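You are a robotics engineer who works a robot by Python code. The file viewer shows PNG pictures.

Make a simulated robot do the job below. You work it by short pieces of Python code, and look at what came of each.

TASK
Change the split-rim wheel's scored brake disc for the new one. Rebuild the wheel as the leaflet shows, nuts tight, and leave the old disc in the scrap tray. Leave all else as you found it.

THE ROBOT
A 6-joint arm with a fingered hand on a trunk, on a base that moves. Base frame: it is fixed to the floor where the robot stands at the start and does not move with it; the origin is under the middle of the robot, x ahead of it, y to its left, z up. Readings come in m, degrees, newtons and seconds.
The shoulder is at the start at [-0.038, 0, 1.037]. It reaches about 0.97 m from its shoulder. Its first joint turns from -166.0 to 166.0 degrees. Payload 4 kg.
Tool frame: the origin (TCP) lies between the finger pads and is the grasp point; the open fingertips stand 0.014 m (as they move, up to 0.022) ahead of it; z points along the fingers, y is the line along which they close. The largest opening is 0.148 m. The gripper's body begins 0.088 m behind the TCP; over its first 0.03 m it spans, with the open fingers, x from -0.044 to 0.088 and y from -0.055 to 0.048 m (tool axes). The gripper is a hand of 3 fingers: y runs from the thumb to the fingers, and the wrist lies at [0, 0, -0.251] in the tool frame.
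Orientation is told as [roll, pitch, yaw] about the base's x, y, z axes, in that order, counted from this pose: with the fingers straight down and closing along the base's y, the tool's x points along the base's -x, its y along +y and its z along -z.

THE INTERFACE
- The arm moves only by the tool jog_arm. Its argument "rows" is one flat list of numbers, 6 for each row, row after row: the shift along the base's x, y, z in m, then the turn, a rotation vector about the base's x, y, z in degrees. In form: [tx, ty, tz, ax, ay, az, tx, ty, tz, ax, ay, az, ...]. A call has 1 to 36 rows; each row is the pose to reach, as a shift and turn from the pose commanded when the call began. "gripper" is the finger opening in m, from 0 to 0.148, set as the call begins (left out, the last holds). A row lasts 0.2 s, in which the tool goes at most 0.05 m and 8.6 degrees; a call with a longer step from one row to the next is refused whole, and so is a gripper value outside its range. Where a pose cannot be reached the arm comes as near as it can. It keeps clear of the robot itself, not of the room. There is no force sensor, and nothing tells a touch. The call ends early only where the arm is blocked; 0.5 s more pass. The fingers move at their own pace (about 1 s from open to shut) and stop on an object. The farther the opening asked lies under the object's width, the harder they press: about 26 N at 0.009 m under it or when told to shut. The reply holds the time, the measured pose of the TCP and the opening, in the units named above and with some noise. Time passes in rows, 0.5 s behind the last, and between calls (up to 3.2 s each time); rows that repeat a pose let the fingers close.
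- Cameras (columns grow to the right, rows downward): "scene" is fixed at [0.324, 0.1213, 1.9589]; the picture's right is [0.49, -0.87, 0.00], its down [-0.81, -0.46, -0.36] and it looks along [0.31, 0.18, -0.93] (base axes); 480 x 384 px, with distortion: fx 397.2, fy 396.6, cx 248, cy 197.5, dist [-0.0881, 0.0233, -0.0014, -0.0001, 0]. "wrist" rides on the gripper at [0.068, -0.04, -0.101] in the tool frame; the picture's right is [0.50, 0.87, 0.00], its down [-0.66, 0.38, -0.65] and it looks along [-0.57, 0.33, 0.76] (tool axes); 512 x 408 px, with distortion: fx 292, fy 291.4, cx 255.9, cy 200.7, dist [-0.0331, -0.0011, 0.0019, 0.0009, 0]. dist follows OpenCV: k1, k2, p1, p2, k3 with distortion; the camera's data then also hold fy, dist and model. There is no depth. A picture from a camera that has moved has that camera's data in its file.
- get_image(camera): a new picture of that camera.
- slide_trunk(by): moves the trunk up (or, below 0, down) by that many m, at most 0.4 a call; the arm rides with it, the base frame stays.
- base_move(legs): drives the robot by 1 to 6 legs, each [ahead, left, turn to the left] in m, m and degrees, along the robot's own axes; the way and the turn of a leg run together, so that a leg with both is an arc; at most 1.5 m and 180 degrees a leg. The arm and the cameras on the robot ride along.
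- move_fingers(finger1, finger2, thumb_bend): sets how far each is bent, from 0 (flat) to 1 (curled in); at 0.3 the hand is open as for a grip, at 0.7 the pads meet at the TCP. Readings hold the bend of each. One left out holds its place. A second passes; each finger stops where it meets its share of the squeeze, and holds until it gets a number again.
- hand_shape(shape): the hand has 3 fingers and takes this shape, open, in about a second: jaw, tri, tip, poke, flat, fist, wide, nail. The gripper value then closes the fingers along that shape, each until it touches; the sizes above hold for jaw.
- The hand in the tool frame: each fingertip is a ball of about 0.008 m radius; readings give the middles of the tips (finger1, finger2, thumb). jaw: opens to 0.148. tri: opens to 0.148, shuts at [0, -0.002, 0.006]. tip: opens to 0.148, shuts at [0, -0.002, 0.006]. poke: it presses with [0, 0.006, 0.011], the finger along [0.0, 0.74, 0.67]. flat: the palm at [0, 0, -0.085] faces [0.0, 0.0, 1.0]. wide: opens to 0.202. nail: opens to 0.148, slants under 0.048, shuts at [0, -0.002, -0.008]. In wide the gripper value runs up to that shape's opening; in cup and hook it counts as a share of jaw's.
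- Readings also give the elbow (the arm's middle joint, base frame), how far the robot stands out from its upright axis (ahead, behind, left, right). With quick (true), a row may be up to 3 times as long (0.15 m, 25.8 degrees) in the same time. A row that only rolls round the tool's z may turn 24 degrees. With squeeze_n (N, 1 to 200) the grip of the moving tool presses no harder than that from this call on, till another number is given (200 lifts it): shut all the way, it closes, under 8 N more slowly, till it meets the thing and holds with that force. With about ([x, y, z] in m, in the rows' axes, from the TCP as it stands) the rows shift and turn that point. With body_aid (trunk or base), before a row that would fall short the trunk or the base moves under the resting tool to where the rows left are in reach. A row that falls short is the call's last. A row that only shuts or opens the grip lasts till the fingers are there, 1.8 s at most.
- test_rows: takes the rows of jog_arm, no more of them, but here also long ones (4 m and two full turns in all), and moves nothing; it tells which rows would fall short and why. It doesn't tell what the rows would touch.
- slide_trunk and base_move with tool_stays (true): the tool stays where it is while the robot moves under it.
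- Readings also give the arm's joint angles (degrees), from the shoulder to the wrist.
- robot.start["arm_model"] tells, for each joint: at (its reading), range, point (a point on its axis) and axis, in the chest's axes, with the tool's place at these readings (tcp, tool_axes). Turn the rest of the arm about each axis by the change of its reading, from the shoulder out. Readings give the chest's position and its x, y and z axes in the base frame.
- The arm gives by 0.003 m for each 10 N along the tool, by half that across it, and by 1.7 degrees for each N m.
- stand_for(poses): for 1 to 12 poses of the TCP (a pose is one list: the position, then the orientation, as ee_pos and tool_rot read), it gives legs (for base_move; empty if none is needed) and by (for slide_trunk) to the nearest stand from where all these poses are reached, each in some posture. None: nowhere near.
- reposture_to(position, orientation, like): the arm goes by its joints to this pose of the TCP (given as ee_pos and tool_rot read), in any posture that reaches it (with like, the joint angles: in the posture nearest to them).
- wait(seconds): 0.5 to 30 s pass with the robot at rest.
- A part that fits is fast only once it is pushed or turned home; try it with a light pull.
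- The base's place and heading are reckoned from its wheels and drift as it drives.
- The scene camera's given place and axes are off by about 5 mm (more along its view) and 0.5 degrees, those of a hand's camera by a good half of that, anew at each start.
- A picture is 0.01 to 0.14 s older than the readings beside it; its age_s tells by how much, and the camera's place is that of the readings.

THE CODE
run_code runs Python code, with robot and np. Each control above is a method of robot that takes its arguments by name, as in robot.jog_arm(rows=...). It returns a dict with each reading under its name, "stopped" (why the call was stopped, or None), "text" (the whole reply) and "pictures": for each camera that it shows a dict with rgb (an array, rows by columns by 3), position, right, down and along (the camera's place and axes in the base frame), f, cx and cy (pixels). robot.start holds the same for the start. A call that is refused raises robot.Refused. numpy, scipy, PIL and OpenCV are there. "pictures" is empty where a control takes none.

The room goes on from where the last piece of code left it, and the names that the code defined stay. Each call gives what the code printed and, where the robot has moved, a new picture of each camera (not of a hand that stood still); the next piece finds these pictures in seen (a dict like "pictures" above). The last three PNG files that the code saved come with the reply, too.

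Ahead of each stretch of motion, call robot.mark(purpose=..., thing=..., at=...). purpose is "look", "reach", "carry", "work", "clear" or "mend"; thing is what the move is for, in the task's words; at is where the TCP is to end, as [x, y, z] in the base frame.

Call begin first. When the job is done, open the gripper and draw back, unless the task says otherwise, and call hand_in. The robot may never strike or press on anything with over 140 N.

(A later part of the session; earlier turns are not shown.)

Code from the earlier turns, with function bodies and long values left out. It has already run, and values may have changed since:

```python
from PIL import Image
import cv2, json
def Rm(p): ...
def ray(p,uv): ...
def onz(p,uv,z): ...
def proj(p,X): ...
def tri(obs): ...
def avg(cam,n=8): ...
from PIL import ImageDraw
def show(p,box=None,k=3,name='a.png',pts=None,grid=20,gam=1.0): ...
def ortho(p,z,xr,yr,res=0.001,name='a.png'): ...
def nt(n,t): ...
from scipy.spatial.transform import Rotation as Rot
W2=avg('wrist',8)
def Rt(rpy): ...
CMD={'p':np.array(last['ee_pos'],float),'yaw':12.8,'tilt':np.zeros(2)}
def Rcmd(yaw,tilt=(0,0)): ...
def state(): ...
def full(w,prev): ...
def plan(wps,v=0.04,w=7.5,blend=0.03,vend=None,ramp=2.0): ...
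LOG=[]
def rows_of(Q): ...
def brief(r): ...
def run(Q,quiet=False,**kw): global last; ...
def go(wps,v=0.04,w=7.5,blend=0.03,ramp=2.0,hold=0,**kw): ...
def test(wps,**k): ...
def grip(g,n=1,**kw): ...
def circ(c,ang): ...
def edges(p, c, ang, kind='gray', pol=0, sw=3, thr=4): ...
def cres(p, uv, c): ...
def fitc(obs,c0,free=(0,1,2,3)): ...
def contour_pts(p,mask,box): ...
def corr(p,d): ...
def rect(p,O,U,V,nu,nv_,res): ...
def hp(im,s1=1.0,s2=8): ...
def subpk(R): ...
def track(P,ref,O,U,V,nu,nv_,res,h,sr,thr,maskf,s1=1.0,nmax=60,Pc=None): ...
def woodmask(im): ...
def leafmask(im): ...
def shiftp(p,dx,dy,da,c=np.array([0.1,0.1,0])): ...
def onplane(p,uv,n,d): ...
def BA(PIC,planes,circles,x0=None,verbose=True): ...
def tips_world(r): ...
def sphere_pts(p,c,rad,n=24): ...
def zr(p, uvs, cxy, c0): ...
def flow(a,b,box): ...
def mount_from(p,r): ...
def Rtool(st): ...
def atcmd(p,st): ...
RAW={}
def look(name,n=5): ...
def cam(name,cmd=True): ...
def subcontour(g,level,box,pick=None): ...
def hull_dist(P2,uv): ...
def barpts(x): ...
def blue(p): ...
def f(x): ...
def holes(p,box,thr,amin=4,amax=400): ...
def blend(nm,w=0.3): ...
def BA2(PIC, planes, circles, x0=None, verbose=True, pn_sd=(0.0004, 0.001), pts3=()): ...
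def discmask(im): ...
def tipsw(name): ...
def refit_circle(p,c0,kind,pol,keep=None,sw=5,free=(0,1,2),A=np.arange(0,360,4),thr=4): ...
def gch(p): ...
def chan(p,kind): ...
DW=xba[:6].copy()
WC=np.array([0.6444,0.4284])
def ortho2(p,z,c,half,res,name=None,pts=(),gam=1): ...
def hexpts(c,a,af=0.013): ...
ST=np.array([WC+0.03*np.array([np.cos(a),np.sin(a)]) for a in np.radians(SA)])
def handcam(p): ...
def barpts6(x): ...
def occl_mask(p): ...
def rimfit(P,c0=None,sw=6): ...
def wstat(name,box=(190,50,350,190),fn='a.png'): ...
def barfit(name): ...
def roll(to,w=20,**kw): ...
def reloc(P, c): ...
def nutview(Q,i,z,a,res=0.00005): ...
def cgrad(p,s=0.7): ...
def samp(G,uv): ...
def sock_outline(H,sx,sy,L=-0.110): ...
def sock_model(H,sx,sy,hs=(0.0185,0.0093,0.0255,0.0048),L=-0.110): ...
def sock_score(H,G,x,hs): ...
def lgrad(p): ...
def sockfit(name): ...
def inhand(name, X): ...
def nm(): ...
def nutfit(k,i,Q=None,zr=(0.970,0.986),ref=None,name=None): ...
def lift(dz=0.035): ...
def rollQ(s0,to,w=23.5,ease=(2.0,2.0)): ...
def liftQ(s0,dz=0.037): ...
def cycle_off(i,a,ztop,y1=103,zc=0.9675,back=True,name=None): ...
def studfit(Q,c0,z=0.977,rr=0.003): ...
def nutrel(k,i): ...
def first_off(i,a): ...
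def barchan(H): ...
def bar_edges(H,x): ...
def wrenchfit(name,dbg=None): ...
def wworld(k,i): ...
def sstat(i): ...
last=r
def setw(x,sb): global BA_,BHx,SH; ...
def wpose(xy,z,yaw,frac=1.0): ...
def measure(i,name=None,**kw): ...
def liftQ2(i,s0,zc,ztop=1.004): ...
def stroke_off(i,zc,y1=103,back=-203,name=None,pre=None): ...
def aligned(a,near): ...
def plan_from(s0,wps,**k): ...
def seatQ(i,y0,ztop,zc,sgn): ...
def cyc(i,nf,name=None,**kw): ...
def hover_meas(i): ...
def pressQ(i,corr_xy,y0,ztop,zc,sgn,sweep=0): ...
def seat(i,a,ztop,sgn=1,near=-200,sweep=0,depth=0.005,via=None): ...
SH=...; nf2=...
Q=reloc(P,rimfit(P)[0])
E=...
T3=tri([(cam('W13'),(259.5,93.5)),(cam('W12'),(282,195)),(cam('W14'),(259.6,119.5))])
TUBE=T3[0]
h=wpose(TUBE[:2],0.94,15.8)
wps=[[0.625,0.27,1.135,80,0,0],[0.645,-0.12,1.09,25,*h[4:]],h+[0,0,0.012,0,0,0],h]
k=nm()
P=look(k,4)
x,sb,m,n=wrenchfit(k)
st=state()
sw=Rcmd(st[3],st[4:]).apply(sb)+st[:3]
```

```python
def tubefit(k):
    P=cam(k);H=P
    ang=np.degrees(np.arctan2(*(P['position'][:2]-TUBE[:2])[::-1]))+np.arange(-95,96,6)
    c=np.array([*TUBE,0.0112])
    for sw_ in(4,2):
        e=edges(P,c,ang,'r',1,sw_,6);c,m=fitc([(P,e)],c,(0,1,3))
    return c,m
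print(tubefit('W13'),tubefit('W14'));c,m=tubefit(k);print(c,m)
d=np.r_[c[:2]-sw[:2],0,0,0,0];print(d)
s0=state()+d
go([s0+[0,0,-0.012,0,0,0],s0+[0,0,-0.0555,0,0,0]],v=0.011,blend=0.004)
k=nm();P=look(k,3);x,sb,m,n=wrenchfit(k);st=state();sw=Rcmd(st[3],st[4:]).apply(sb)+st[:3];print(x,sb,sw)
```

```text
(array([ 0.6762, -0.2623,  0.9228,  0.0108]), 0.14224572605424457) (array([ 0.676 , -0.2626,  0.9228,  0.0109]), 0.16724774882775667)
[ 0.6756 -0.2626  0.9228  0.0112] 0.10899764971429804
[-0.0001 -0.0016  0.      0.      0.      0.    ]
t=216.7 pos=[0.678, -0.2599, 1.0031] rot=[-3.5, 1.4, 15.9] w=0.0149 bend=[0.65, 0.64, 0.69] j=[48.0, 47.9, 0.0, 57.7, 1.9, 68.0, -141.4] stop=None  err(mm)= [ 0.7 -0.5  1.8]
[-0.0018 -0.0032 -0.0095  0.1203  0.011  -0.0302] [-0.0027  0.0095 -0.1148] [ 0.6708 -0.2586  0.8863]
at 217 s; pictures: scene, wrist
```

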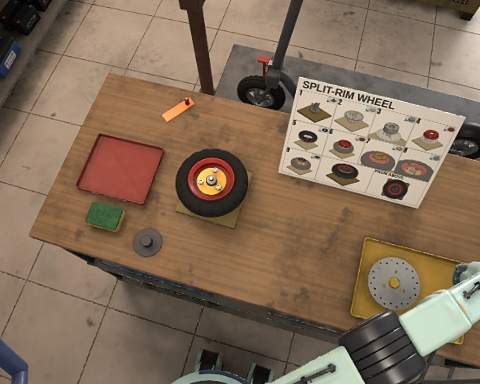

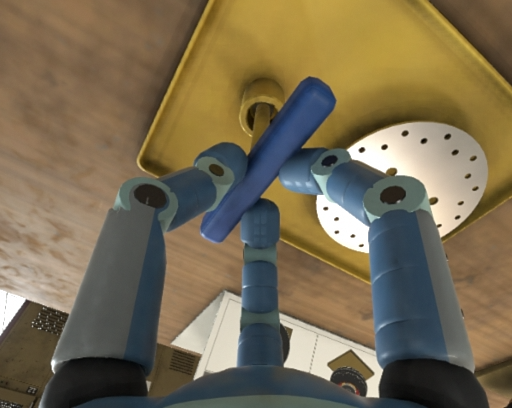

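```python
for nm_,p in(('W2',W2),): RAW[nm_]=dict(p,st=None)
def camx(k):
    P=corr(W2,DW) if k=='W2' else cam(k)
    return P
Q2=camx('W2');c,m,e=refit_circle(Q2,[*WC,0.9835,0.0623],'red',-1,free=(0,1));print(c,m);Q2=reloc(Q2,np.r_[c[:2],0.9835])
def profile_view(Q,name,box,k=6,circs=(),gam=0.6):
    pts=np.vstack([proj(Q,circ([*WC,z,r_],np.arange(0,360,10))) for r_,z in circs]) if circs else None
    show(Q,box,k,name,pts=pts,gam=gam,grid=10)
# tyre silhouette points -> tangent lines in the (r,z) half plane
def sil_rz(Q,uv):
    d=ray(Q,uv);o=Q['position'];out=[]
    zs=np.linspace(0.90,1.0,201)
    for dd in d:
        X=o+dd*((zs-o[2])/dd[2])[:,None];out.append(np.linalg.norm(X[:,:2]-WC,axis=1))
    return zs,np.array(out)
env=[]
for k,box in(('W2',(285,180,425,290)),('W4',(100,0,410,220)),('W17',(100,0,335,155)),('W9',(180,295,385,375)),('W23',(165,0,410,190)),('W3',(335,0,430,130)),('W110',(160,0,445,210))):
    Q=Q2 if k=='W2' else cam(k)
    if k not in('W2','W9','W3'): Q=reloc(Q,rimfit(Q)[0])
    im=cv2.GaussianBlur(Q['rgb'].astype(np.float32),(0,0),0.7)
    wood=(im[...,0]>im[...,2]*1.25+8)&(im[...,0]>70)&(im[...,1]>0.6*im[...,0]);dark=(im.max(2)<70)&(abs(im[...,0]-im[...,2])<14)
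    dark=cv2.morphologyEx(dark.astype(np.uint8),cv2.MORPH_OPEN,np.ones((5,5)))>0
    ed=cv2.dilate(dark.astype(np.uint8),np.ones((5,5)))&wood&(cv2.erode(wood.astype(np.uint8),np.ones((3,3)))==0)
    yy,xx=np.nonzero(ed);s=(xx>box[0])&(xx<box[2])&(yy>box[1])&(yy<box[3]);zs,R=sil_rz(Q,np.c_[xx[s],yy[s]]);env.append(R);print(k,s.sum())
I=Image.new('RGB',(900,1000),'white');d=ImageDraw.Draw(I)
for R,col in zip(env,('red','green','blue','orange','purple','brown','cyan')):
    for rr in R[::2]: d.line([((r_-0.04)*1e4,(1.0-z)*1e4) for r_,z in zip(rr,zs)],fill=col)
for r_ in np.arange(0.04,0.13,0.01): d.line([((r_-0.04)*1e4,0),((r_-0.04)*1e4,1000)],fill='gray');d.text(((r_-0.04)*1e4+2,2),'%.2f'%r_,fill='black')
for z in np.arange(0.9,1.0,0.01): d.line([(0,(1-z)*1e4),(900,(1-z)*1e4)],fill='gray');d.text((2,(1-z)*1e4+2),'%.2f'%z,fill='black')
I.save('a.png')
profile_view(Q2,'b.png',(305,205,410,285),11,[(0.0623,0.9835)])
show(cam('W10'),(150,275,390,408),6,'c.png',gam=0.55)
```

```text
[0.6436 0.4272 0.9835 0.0623] 0.20463744332990896
W2 228
W4 576
W17 429
W9 112
W23 435
W3 162
W110 496
at 217 s; pictures: a.png, b.png, c.png
```

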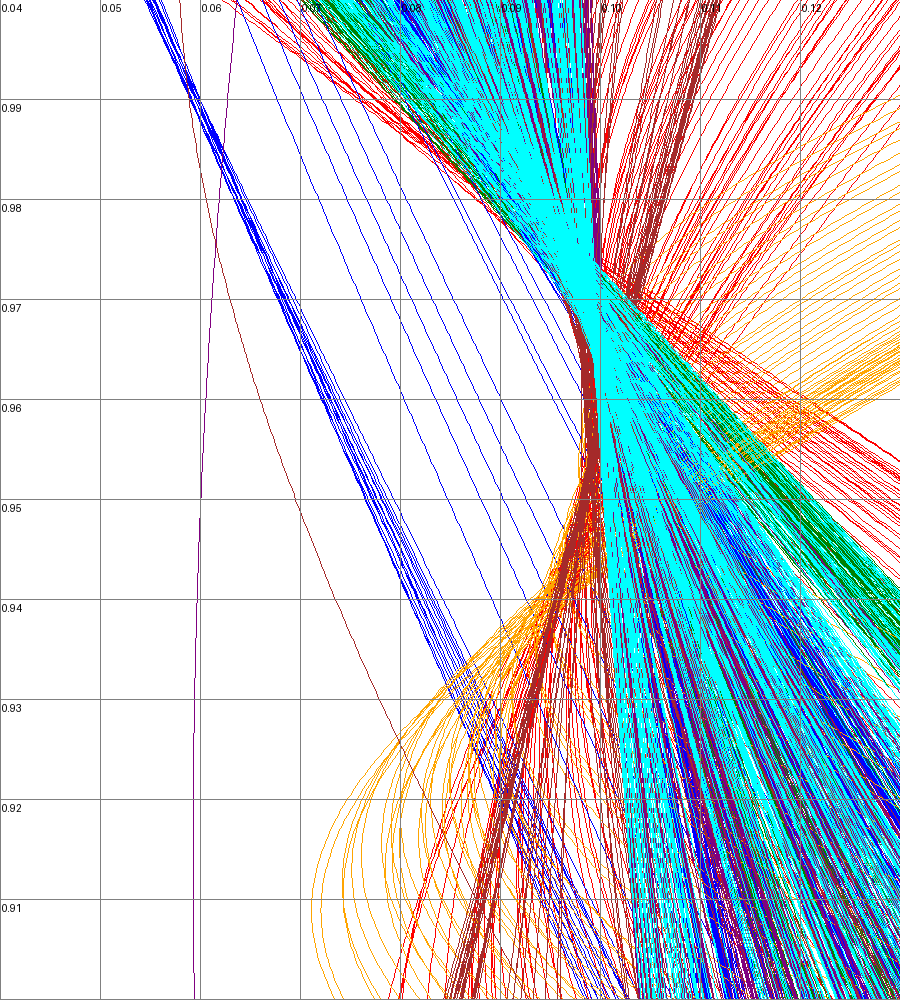

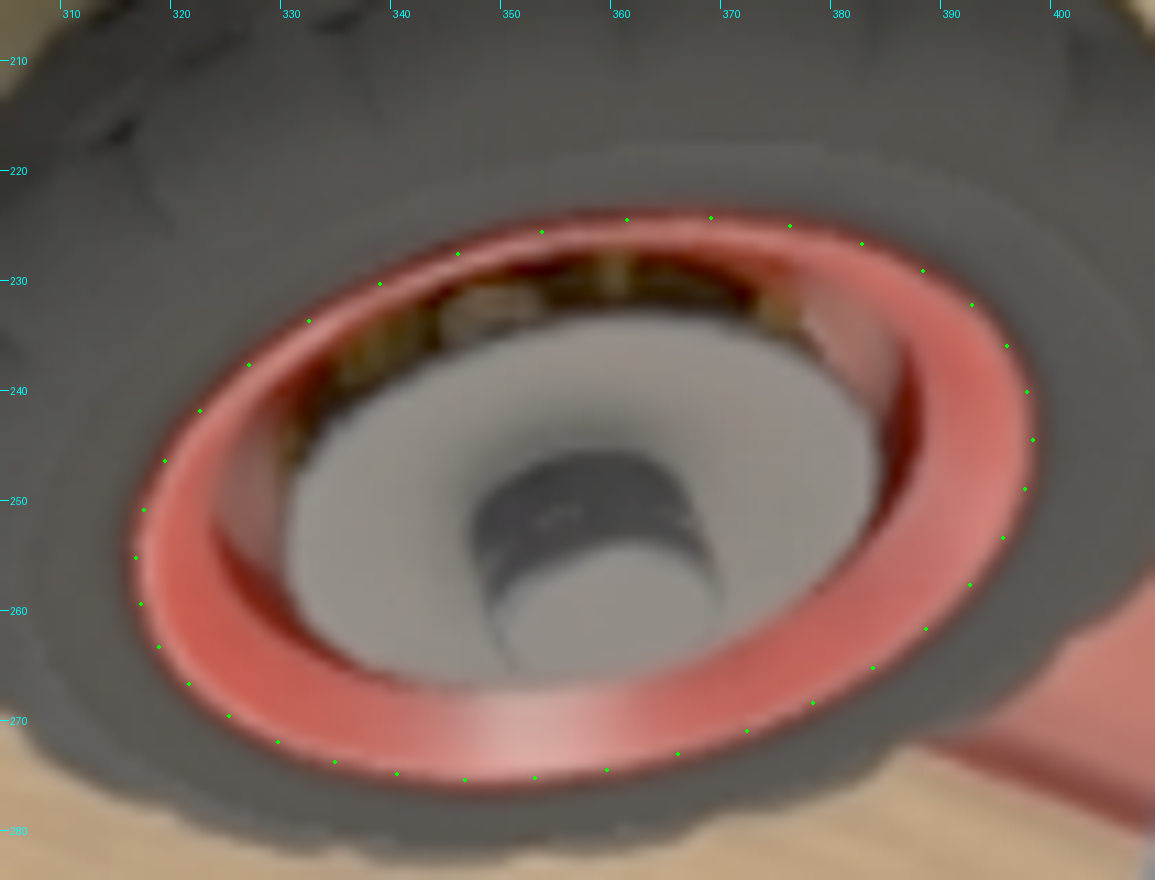

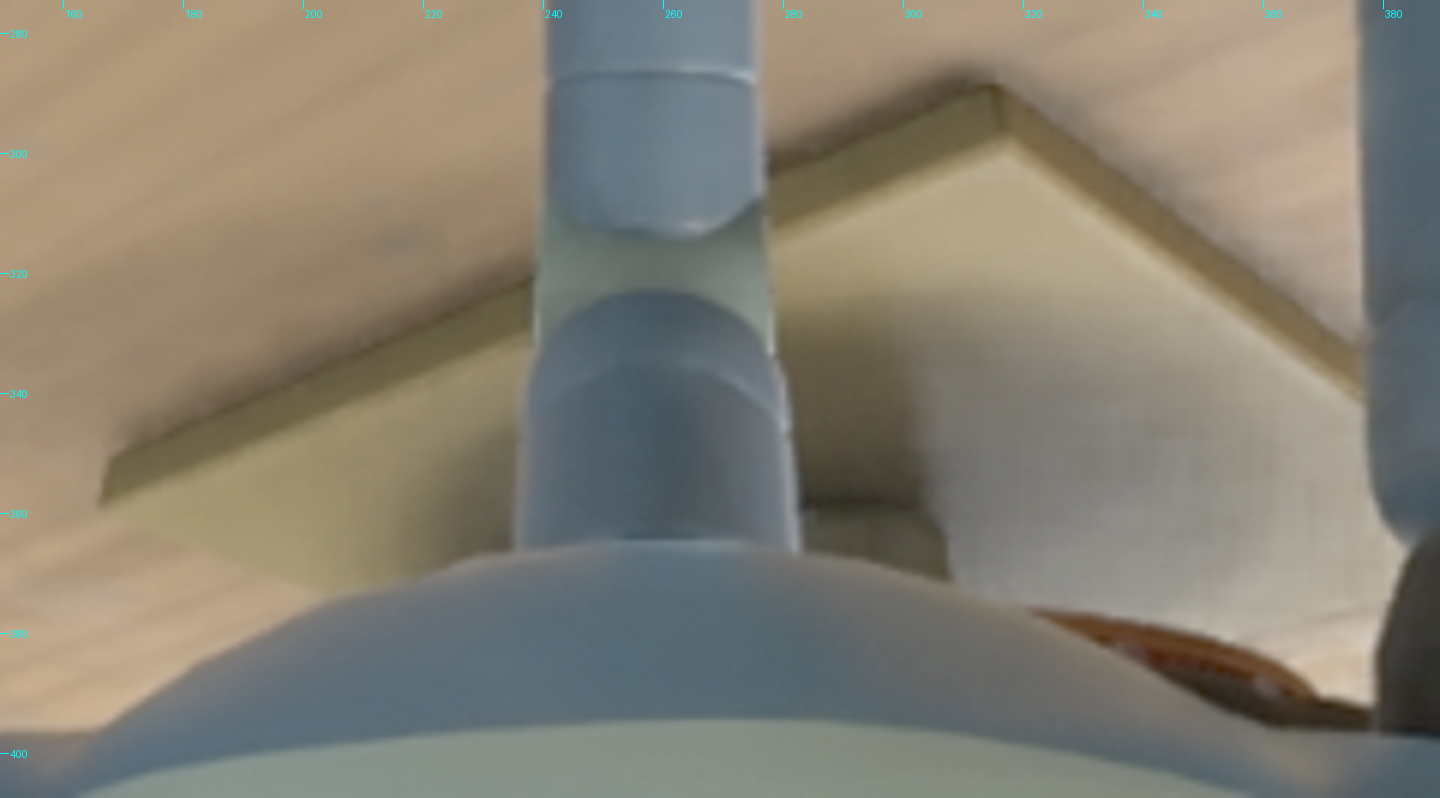

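```python
H=handcam(RAW['W13'])
def thumb_rz(uv,off=-0.0095):   # thumb lies in the plane x_h=0, its joint caps are off toward the camera
    X=onplane(H,np.array(uv,float),np.array([1.,0,0]),off);return np.round(np.c_[-X[:,1],X[:,2]],4)
for nm_,uv,tip in(('W0 r=.082',[(53,183),(64,111)],(0.082,-0.0068)),('W4 r=.043',[(55,183),(143,146)],(0.0431,-0.005)),('W13 r=.036',[(81,183),(166,154)],(0.0356,-0.005)),('W5 r=.030',[(92,184),(177,158)],(0.030,-0.005)),('W7 r=.022',[(111,186),(194,166)],(0.0216,-0.0046))):
    print(nm_,'PIP,DIP',thumb_rz(uv).tolist(),'tip',tip)
Q=reloc(cam('W110'),rimfit(cam('W110'))[0])
def rz_edge(Q,c0,kind,pol,M,sw=3):
    c=np.array([*WC,*c0])
    for w in(sw,2):
        e=edges(Q,c,np.arange(0,360,4),kind,pol,w,2);e=e[~M[e[:,1].round().astype(int),e[:,0].round().astype(int)]];c,m=fitc([(Q,e)],c,(2,3))
    return c[2:],m
for k in('W17','W110','W145','W23'):
    Q=reloc(cam(k),rimfit(cam(k))[0]);M=occl_mask(Q)
    print(k,'wall top',rz_edge(Q,(0.976,0.05),'r',1,M),'ring',rz_edge(Q,(0.9674,0.0402),'g',-1,M))
Q=reloc(cam('W145'),rimfit(cam('W145'))[0]);show(Q,(150,10,310,170),7,'a.png',gam=0.6)
```

```text
W0 r=.082 PIP,DIP [[0.0665, 0.0481], [0.0781, 0.0182]] tip (0.082, -0.0068)
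W4 r=.043 PIP,DIP [[0.0661, 0.0479], [0.0523, 0.0182]] tip (0.0431, -0.005)
W13 r=.036 PIP,DIP [[0.0612, 0.0447], [0.0444, 0.0171]] tip (0.0356, -0.005)
W5 r=.030 PIP,DIP [[0.0588, 0.0436], [0.0404, 0.0166]] tip (0.03, -0.005)
W7 r=.022 PIP,DIP [[0.0544, 0.0417], [0.0338, 0.0168]] tip (0.0216, -0.0046)
W17 wall top (array([0.9758, 0.0509]), 0.10051919019331426) ring (array([0.968 , 0.0401]), 0.0945834133975417)
W110 wall top (array([0.9757, 0.051 ]), 0.10546656127480225) ring (array([0.9674, 0.0401]), 0.092853406185704)
W145 wall top (array([0.9755, 0.0509]), 0.09014893700313117) ring (array([0.9674, 0.0401]), 0.20121090323203486)
W23 wall top (array([0.976 , 0.0509]), 0.10640048806896667) ring (array([0.9677, 0.0402]), 0.07912465320325368)
at 217 s; pictures: a.png
```

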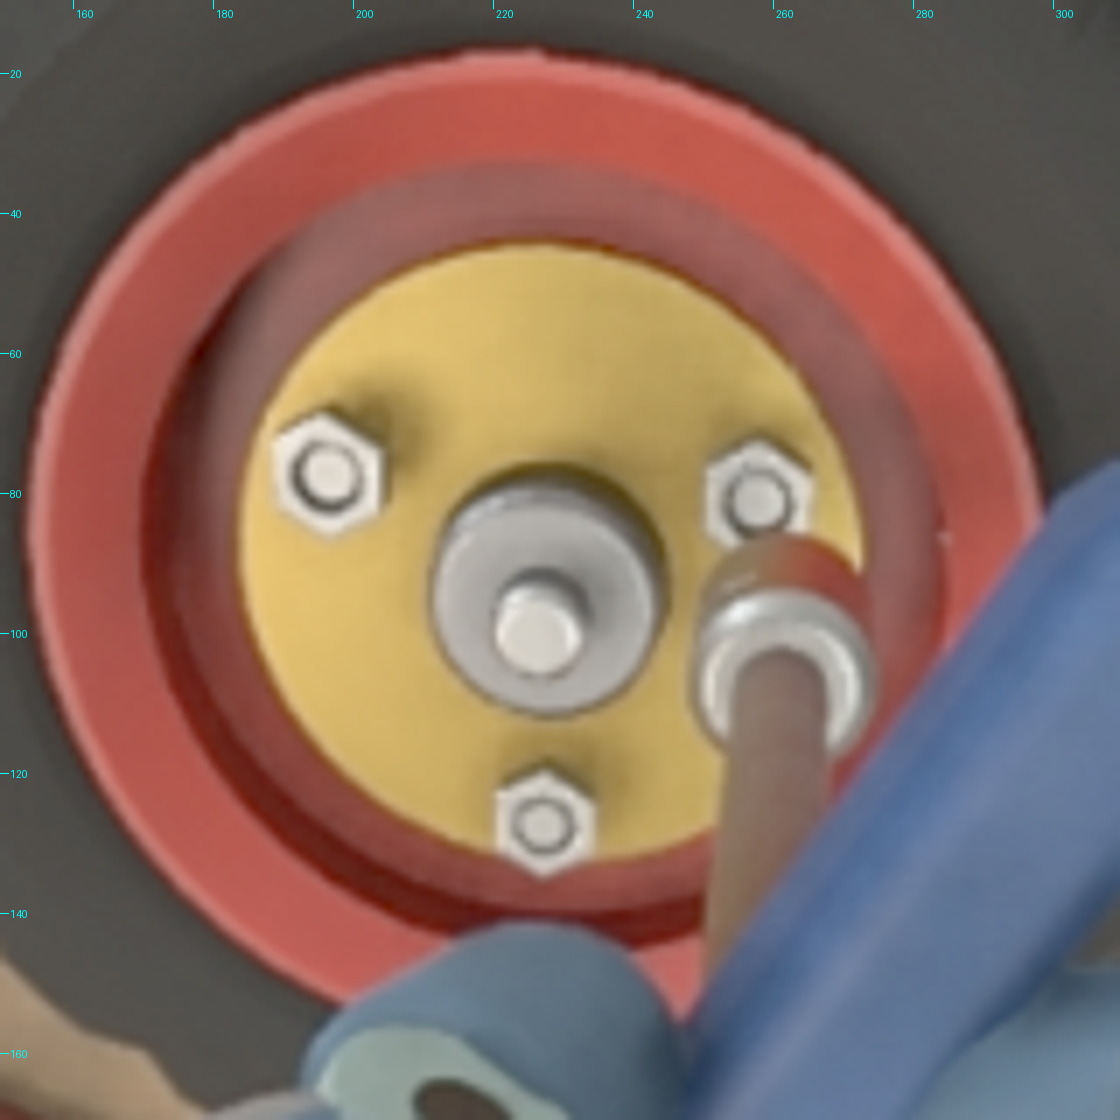

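```python
robot.mark(purpose='clear',thing='socket wrench',at=list(CMD['p']+[0,0,0.05]))
s0=state()
run([s0,s0],gripper=0.075,quiet=True)
k=nm();P=look(k,3);WRK=k
Q=plan([s0+[0,0,0.04,0,0,0],[0.66,-0.18,1.07,0,0,0]],v=0.03,blend=0.02,ramp=1.5)[:-2]
robot.mark(purpose='reach',thing='outer rim half',at=[*WC,0.982])
YW=-78.8
wps=[s0+[0,0,0.05,0,0,0],[0.64,0.0,1.085,-25,0,0],[WC[0],WC[1]-0.03,1.07,YW,0,0],[WC[0]+0.0003,WC[1]+0.0015,1.02,YW,0,0]]
go(wps,v=0.048,w=8.4,blend=0.045,ramp=2.5)
k=nm();P=look(k,5);c,m,e=rimfit(P);print(k,c,m,last['fingertips'])
show(P,(120,0,400,240),4,'a.png')
```

```text
t=222.1 pos=[0.6431, 0.429, 1.0191] rot=[-0.2, -0.1, -78.9] w=0.0754 bend=[0.5, 0.49, 0.49] j=[-18.7, 33.8, 0.0, 78.0, -2.6, 61.9, 21.4] stop=None  err(mm)= [-1.6 -0.9 -0.9]
W149 [0.6464 0.4298 0.9849 0.0623] 0.09986437466868434 [[0.0406, 0.0236, 0.0062], [-0.0395, 0.0233, 0.0056], [0.0, -0.0455, 0.0066]]
at 222 s; pictures: scene, wrist, a.png
```

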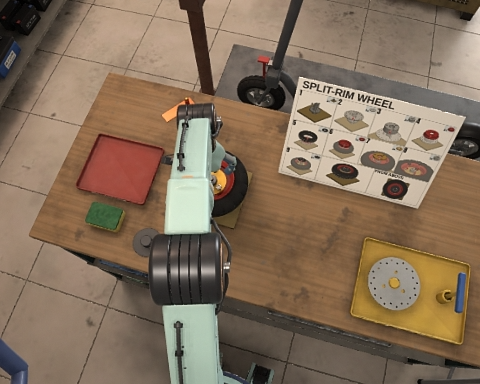

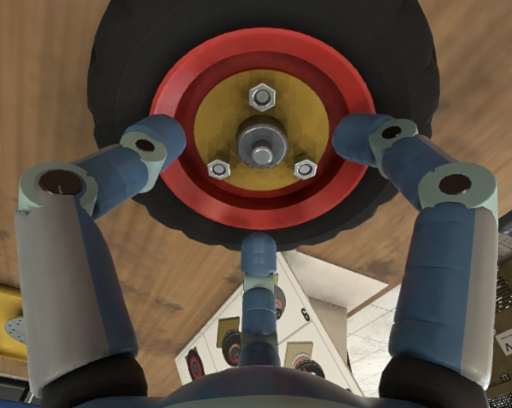

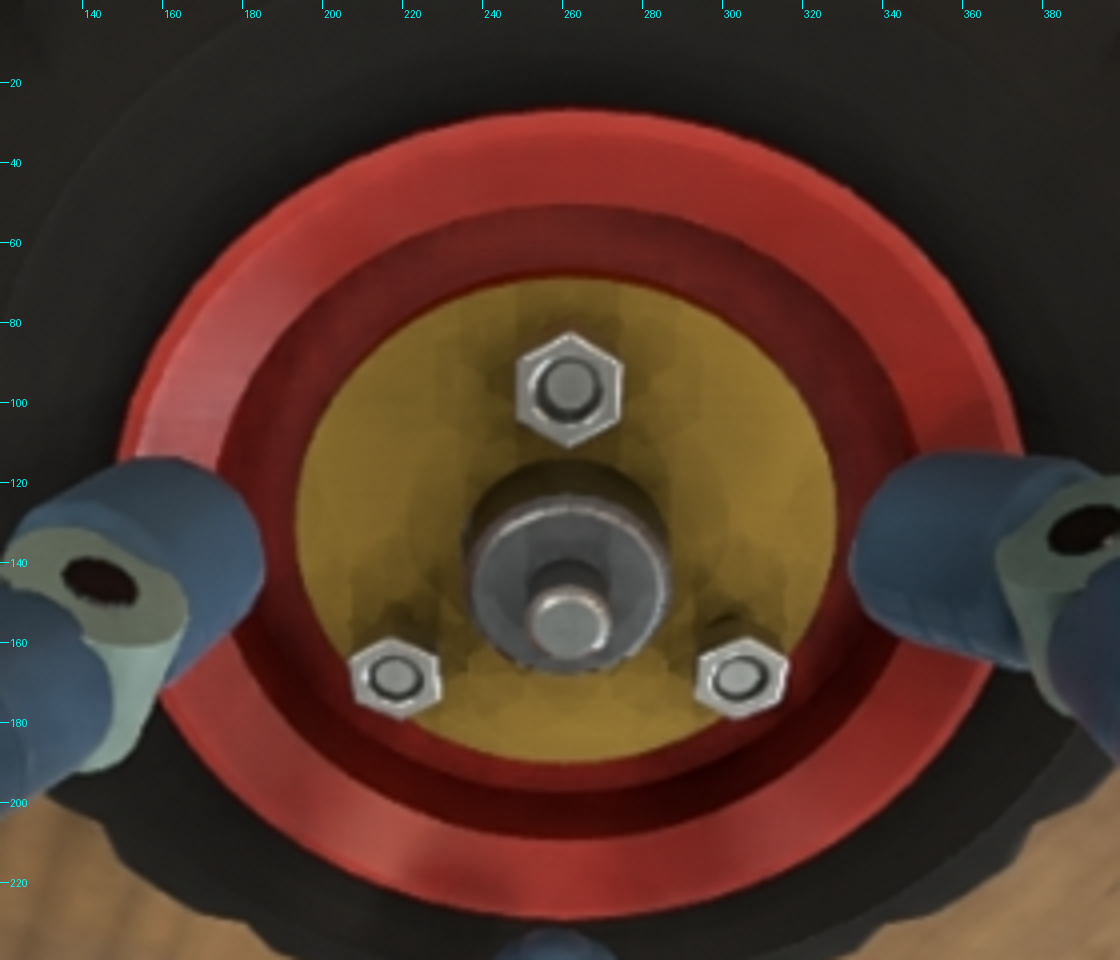

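```python
Q=reloc(P,c);M=occl_mask(Q);KREF=k
X=np.array([ST[i]+studfit(Q,ST[i])/1000 for i in range(3)]);print(X,X.mean(0),np.linalg.norm(X-X.mean(0),axis=1),np.degrees(np.arctan2(*(X-X.mean(0))[:,1::-1].T)))
print('wall bottom',fitc([(Q,np.array([(261,197.5),(240,195),(282,195)]))],[*WC,0.962,0.05],(2,)))
print('spigot top',zr(Q,[(261.5,124),(261.5,167.5),(237,147),(286.5,147)],WC,(0.98,0.0135)),'peg',zr(Q,[(261.5,146),(261.5,164),(251.5,155),(272,155)],WC,(0.99,0.005)))
print([nutfit(k,i,Q)[:2] for i in range(3)])
O3=c[:3]-[*WC,0.9835]
robot.mark(purpose='reach',thing='outer rim half',at=[*WC,0.982])
go([[c[0],c[1],1.003],[c[0],c[1],0.9820+O3[2]]],v=0.008,gripper=0.058,hold=0)
k=nm();P=look(k,4);c,m,e=rimfit(P);print(k,c,m,last['fingertips'],tipsw(k)-(c[:3]-[*WC,0.9835]))
show(P,(100,20,420,290),4,'a.png',gam=0.8)
```

```text
[[0.6745 0.4341]
 [0.6249 0.4505]
 [0.6351 0.3996]] [0.6449 0.4281] [0.0303 0.03   0.0301] [  11.5474  131.6494 -108.8793]
wall bottom (array([0.6444, 0.4284, 0.9635, 0.05  ]), 0.10928545051588501)
spigot top (array([0.6444, 0.4284, 0.9773, 0.0143]), 0.12374691359775988) peg (array([0.6444, 0.4284, 0.9862, 0.0057]), 0.14426400874682807)
[(np.float64(0.9784), np.float64(8.7)), (np.float64(0.9794), np.float64(11.5)), (np.float64(0.9779), np.float64(12.8))]
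t=223.5 pos=[0.6459, 0.4297, 0.9828] rot=[-0.2, 0.0, -78.9] w=0.0562 bend=[0.55, 0.55, 0.55] j=[-18.4, 36.5, 0.0, 79.3, -2.6, 57.9, 21.3] stop=None  err(mm)= [-0.5 -0.1 -0.6]
W150 [0.6451 0.4298 0.9823 0.0623] 0.10009628079944635 [[0.0311, 0.0186, 0.0069], [-0.0307, 0.018, 0.0057], [-0.0001, -0.0363, 0.006]] [[0.6579 0.4625 0.9777]
 [0.6694 0.4018 0.9789]
 [0.6101 0.4213 0.9786]]
at 224 s; pictures: scene, wrist, a.png
```

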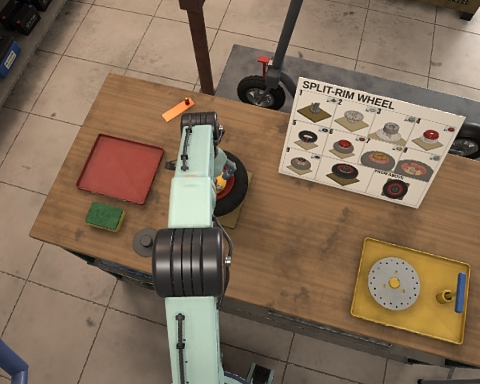

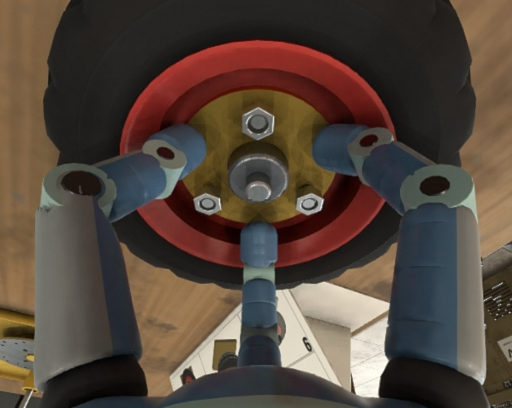

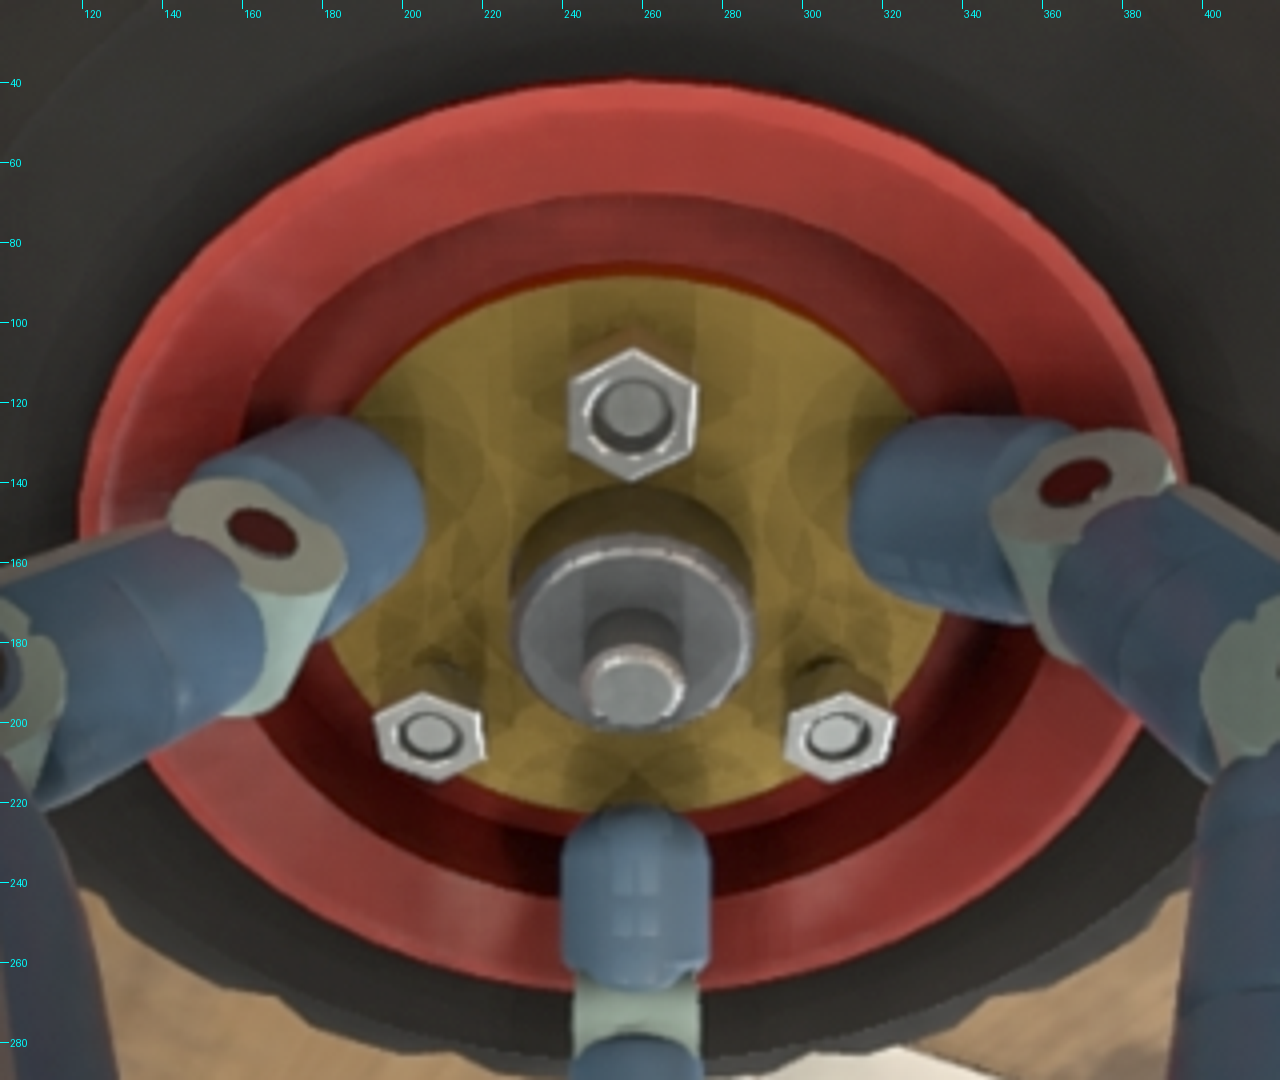

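```python
s0=np.r_[0.6456,0.4298,0.9818,YW,0,0]
r=run([s0,s0,s0],gripper=0.080);print(r['fingertips'])
k=nm();P=look(k,4);c,m,e=rimfit(P);print(k,c,m,tipsw(k)-(c[:3]-[*WC,0.9835]));KG=k
show(P,(90,20,430,290),4,'a.png',gam=0.8)
```

```text
t=224.6 pos=[0.6467, 0.4289, 0.9823] rot=[0.3, -0.2, -78.8] w=0.0711 bend=[0.52, 0.52, 0.5] j=[-18.4, 36.4, 0.0, 79.6, -2.7, 57.3, 21.4] stop=None  err(mm)= [ 1.1 -0.9  0.5]
[[0.0369, 0.0206, 0.0048], [-0.0356, 0.021, 0.0047], [0.0, -0.0445, 0.0052]]
W151 [0.6447 0.4291 0.9819 0.0623] 0.5915018686005824 [[0.6584 0.4693 0.9786]
 [0.6728 0.3982 0.9787]
 [0.6017 0.4204 0.9782]]
at 225 s; pictures: scene, wrist, a.png
```

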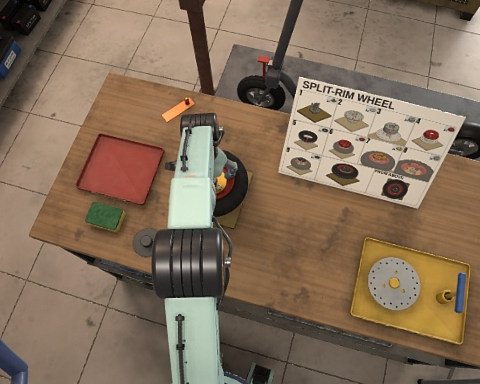

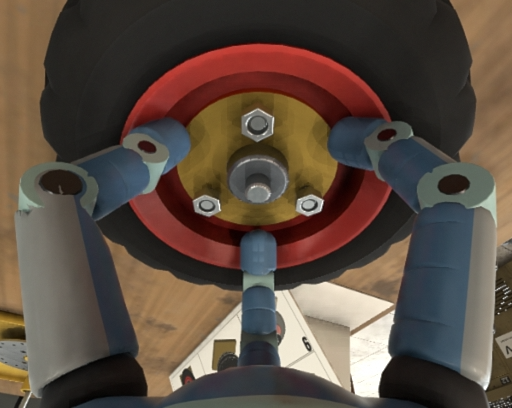

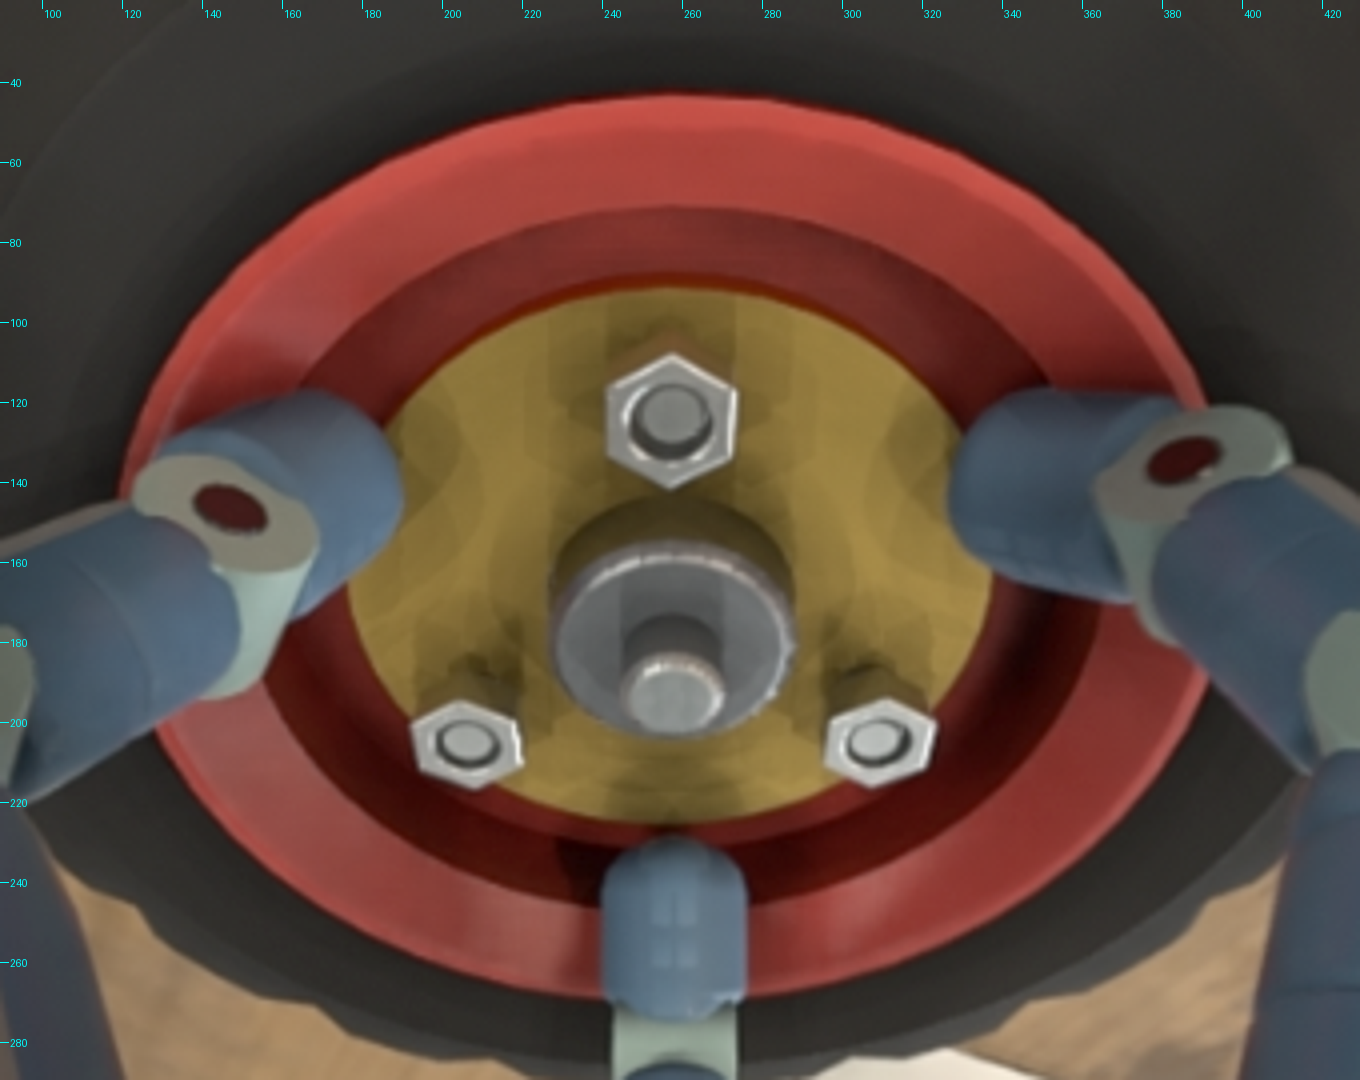

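```python
robot.mark(purpose='work',thing='outer rim half',at=[0.6456,0.4298,0.994])
RIM1_W=state().copy()
r=go([[0.6456,0.4298,0.994]],v=0.003,hold=1);print(r['fingertips'])
k=nm();P=look(k,4)
print('rim in hand',flow(RAW[KG],RAW[k],(215,35,300,80)),'spigot',flow(RAW[KG],RAW[k],(245,180,272,202)))
show(P,(90,20,430,290),4,'a.png',gam=0.8)
```

```text
t=227.1 pos=[0.6456, 0.4286, 0.9965] rot=[0.2, -0.1, -78.8] w=0.1039 bend=[0.43, 0.42, 0.41] j=[-18.5, 35.5, 0.0, 79.0, -2.6, 59.0, 21.3] stop=None  err(mm)= [ 0.  -1.2  2.5]
[[0.0507, 0.0291, 0.0064], [-0.051, 0.03, 0.0059], [0.0, -0.0584, 0.0054]]
rim in hand (np.float32(-0.22), np.float32(-7.8), 0.97) spigot (np.float32(-10.85), np.float32(10.09), 0.48)
at 227 s; pictures: scene, wrist, a.png
```

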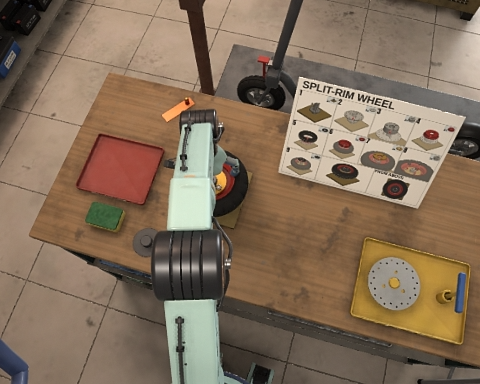

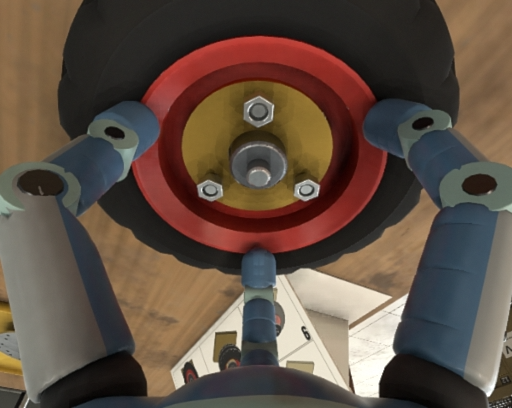

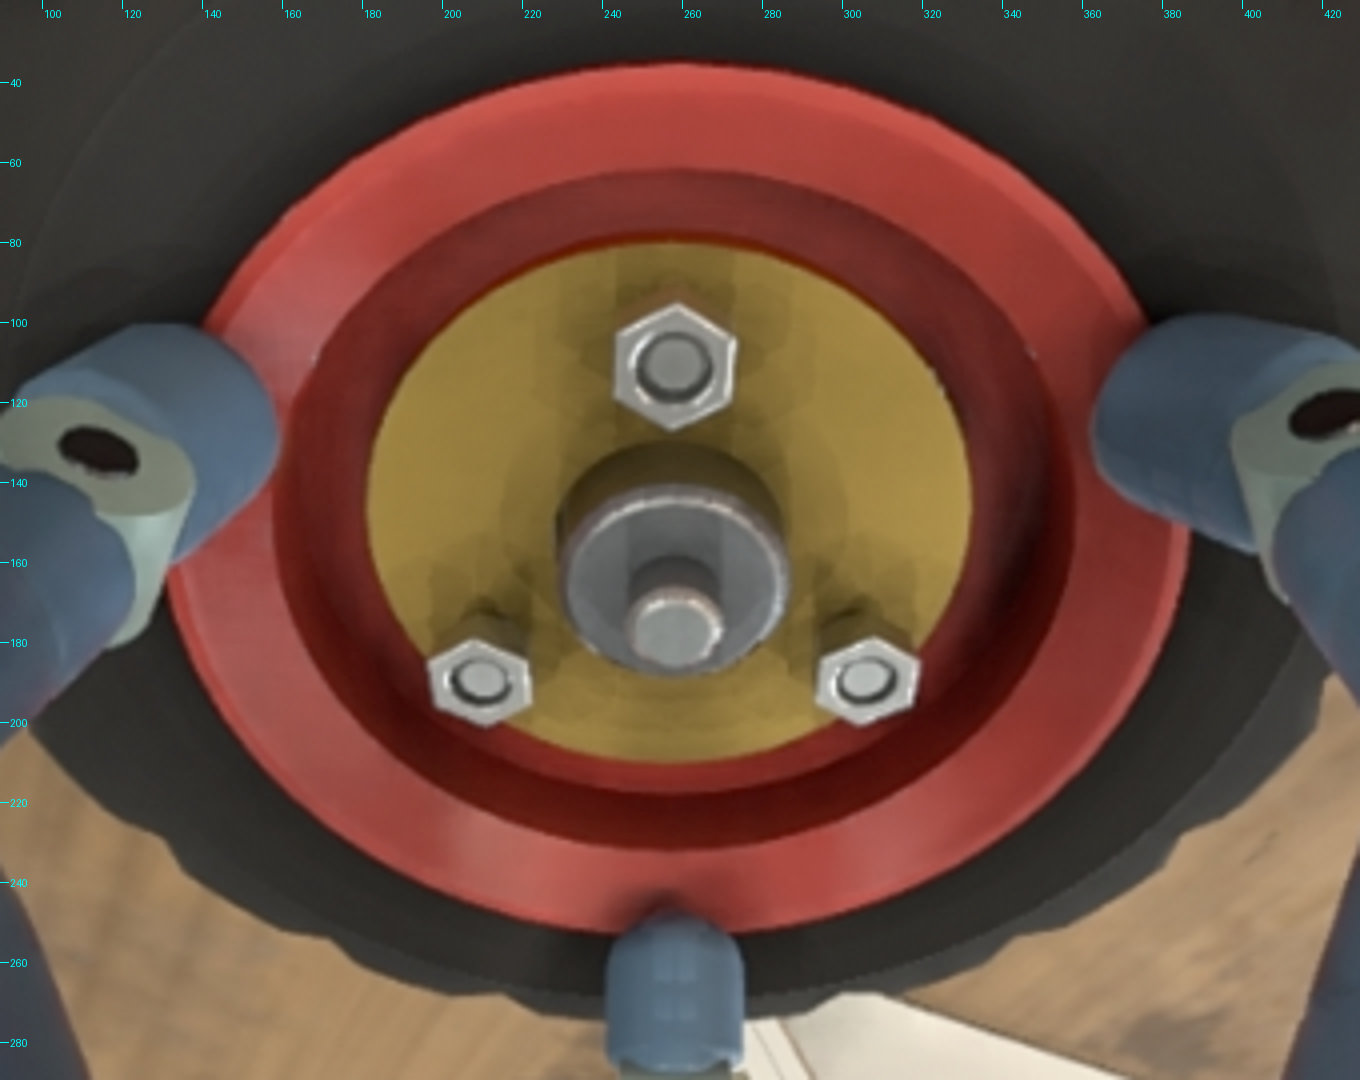

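```python
def hubloc(P,sw=0.003):
    # camera shift that puts the three stud tops at their known places
    X=np.array([ST[i]+studfit(P,ST[i])/1000 for i in range(3)]);return X
K152=k
tiles=[]
for kk in(KREF,'W150',KG,K152):
    P=cam(kk);c=rimfit(P)[0];Q=reloc(P,c);M=occl_mask(Q)
    X=hubloc(Q);g=refit_circle(Q,[*WC,0.9674,0.0402],'g',-1,lambda e:~M[e[:,1].round().astype(int),e[:,0].round().astype(int)],sw=3,thr=2)
    w=refit_circle(Q,[*WC,0.9757,0.051],'r',1,lambda e:~M[e[:,1].round().astype(int),e[:,0].round().astype(int)],sw=4,thr=2)
    print(kk,np.round((c[:3]-[*WC,0.9835])*1000,1),'studs',np.round((X-ST)*1000,1).tolist(),'ring',np.round((g[0][:3]-[*WC,0.9674])*1000,2),'wall',np.round((w[0][:3]-[*WC,0.9757])*1000,2),[tuple(np.round([f[0],f[1],*f[3]],4).tolist()) for f in [nutfit(kk,i,Q) for i in range(3)]])
    tiles.append(np.vstack([ortho2(Q,0.9775,ST[i],0.0095,0.00006) for i in range(3)]))
Image.fromarray(np.hstack(tiles)).save('a.png')
```

```text
W149 [2.  1.4 1.4] studs [[0.7, -0.1], [0.3, -0.5], [0.4, -0.4]] ring [-0.12 -0.19 -0.14] wall [-0.02  0.03 -0.19] [(0.9784, 8.7, 0.42, 0.73), (0.9794, 11.5, -0.03, 0.01), (0.9779, 12.8, 0.26, 0.25)]
W150 [ 0.7  1.4 -1.2] studs [[0.6, -0.2], [0.2, -0.4], [0.4, -0.5]] ring [-0.18 -0.21 -0.08] wall [-0.09  0.06 -0.07] [(0.9784, 8.9, 0.47, 0.61), (0.979, 9.1, -0.04, 0.02), (0.978, 11.1, 0.35, 0.27)]
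W151 [ 0.3  0.7 -1.6] studs [[0.1, 0.4], [-0.2, 0.1], [0.0, -0.3]] ring [-0.24 -0.18 -0.09] wall [-0.06  0.05 -0.09] [(0.9774, 7.6, 0.6, 0.93), (0.9777, 9.2, -0.05, 0.13), (0.9774, 13.3, 0.18, 0.14)]
W152 [ 0.6  0.7 -2.4] studs [[0.1, 0.6], [-0.2, 0.3], [0.0, -0.2]] ring [-0.81  0.06 -0.16] wall [-0.03  0.03 -0.13] [(0.9775, 9.1, 0.6, 0.87), (0.9767, 6.7, 0.04, 0.33), (0.9777, 12.8, -0.16, 0.1)]
at 227 s; pictures: a.png
```

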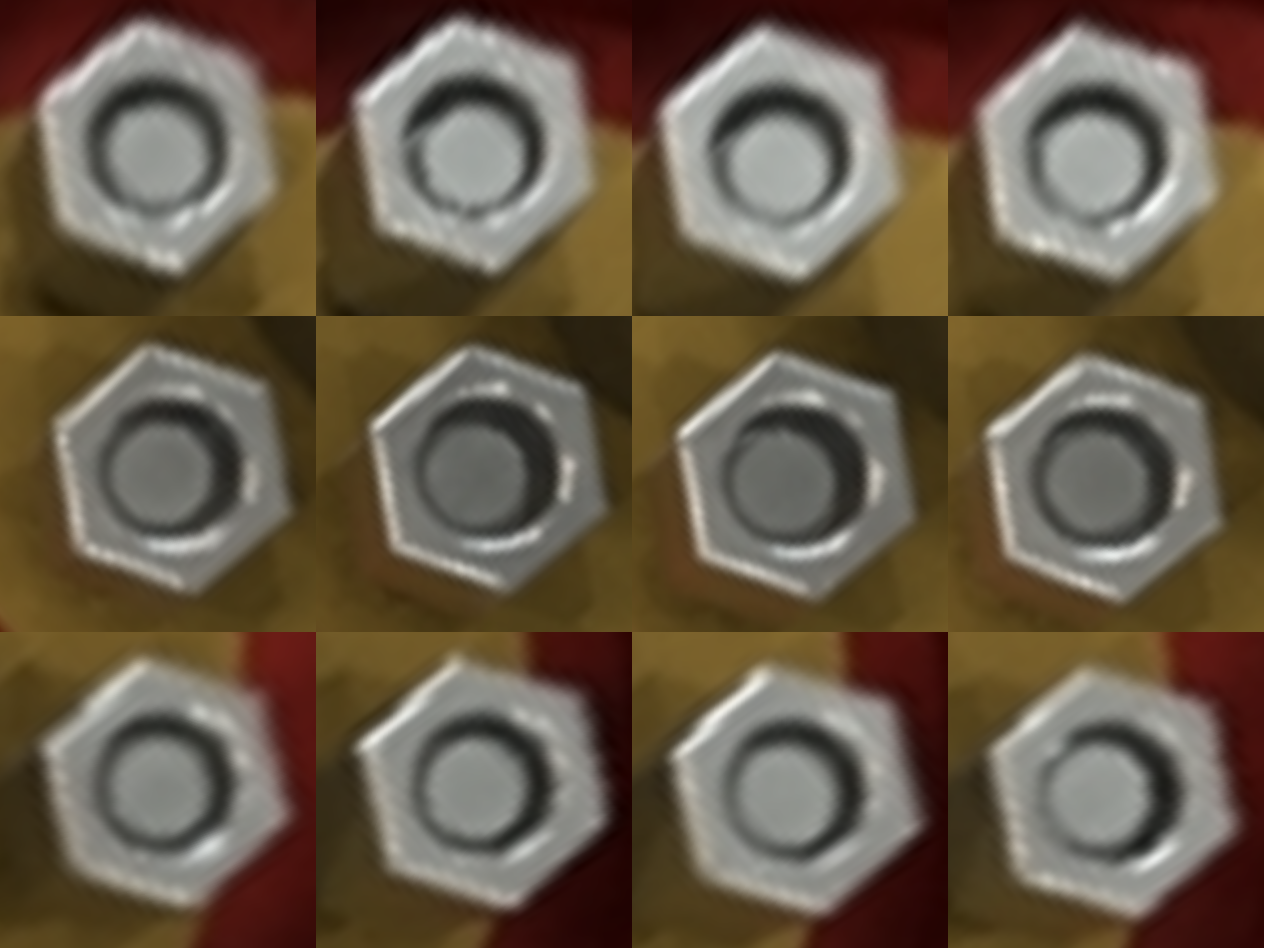

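```python
robot.mark(purpose='mend',thing='outer rim half',at=[0.6452,0.4293,1.022])
go([[0.6452,0.4293,1.022]],v=0.015,quiet=True)
r=robot.move_fingers(finger1=0.03,finger2=0.03,thumb_bend=0.03);last=r;print(brief(r),r['fingertips'])
k=nm();P=look(k,4);c,m,e=rimfit(P);print(k,c,m,tipsw(k))
show(P,None,2,'a.png',gam=0.8,pts=np.vstack([sphere_pts(P,c_,0.008) for c_ in tipsw(k)]))
```

```text
t=229.4 pos=[0.6445, 0.4294, 1.0221] rot=[-0.1, -0.2, -78.7] w=0.1554 bend=[0.15, 0.15, 0.07] j=[-18.6, 33.8, 0.0, 77.5, -2.5, 62.4, 21.2] stop=None [[0.0855, 0.0499, -0.0059], [-0.0858, 0.0487, -0.0062], [-0.0001, -0.0969, -0.0053]]
W153 [0.6409 0.4284 1.002  0.0623] 0.6039213115769314 [[0.6775 0.5229 1.0279]
 [0.7096 0.3546 1.0282]
 [0.5502 0.4104 1.0273]]
at 229 s; pictures: scene, wrist, a.png
```

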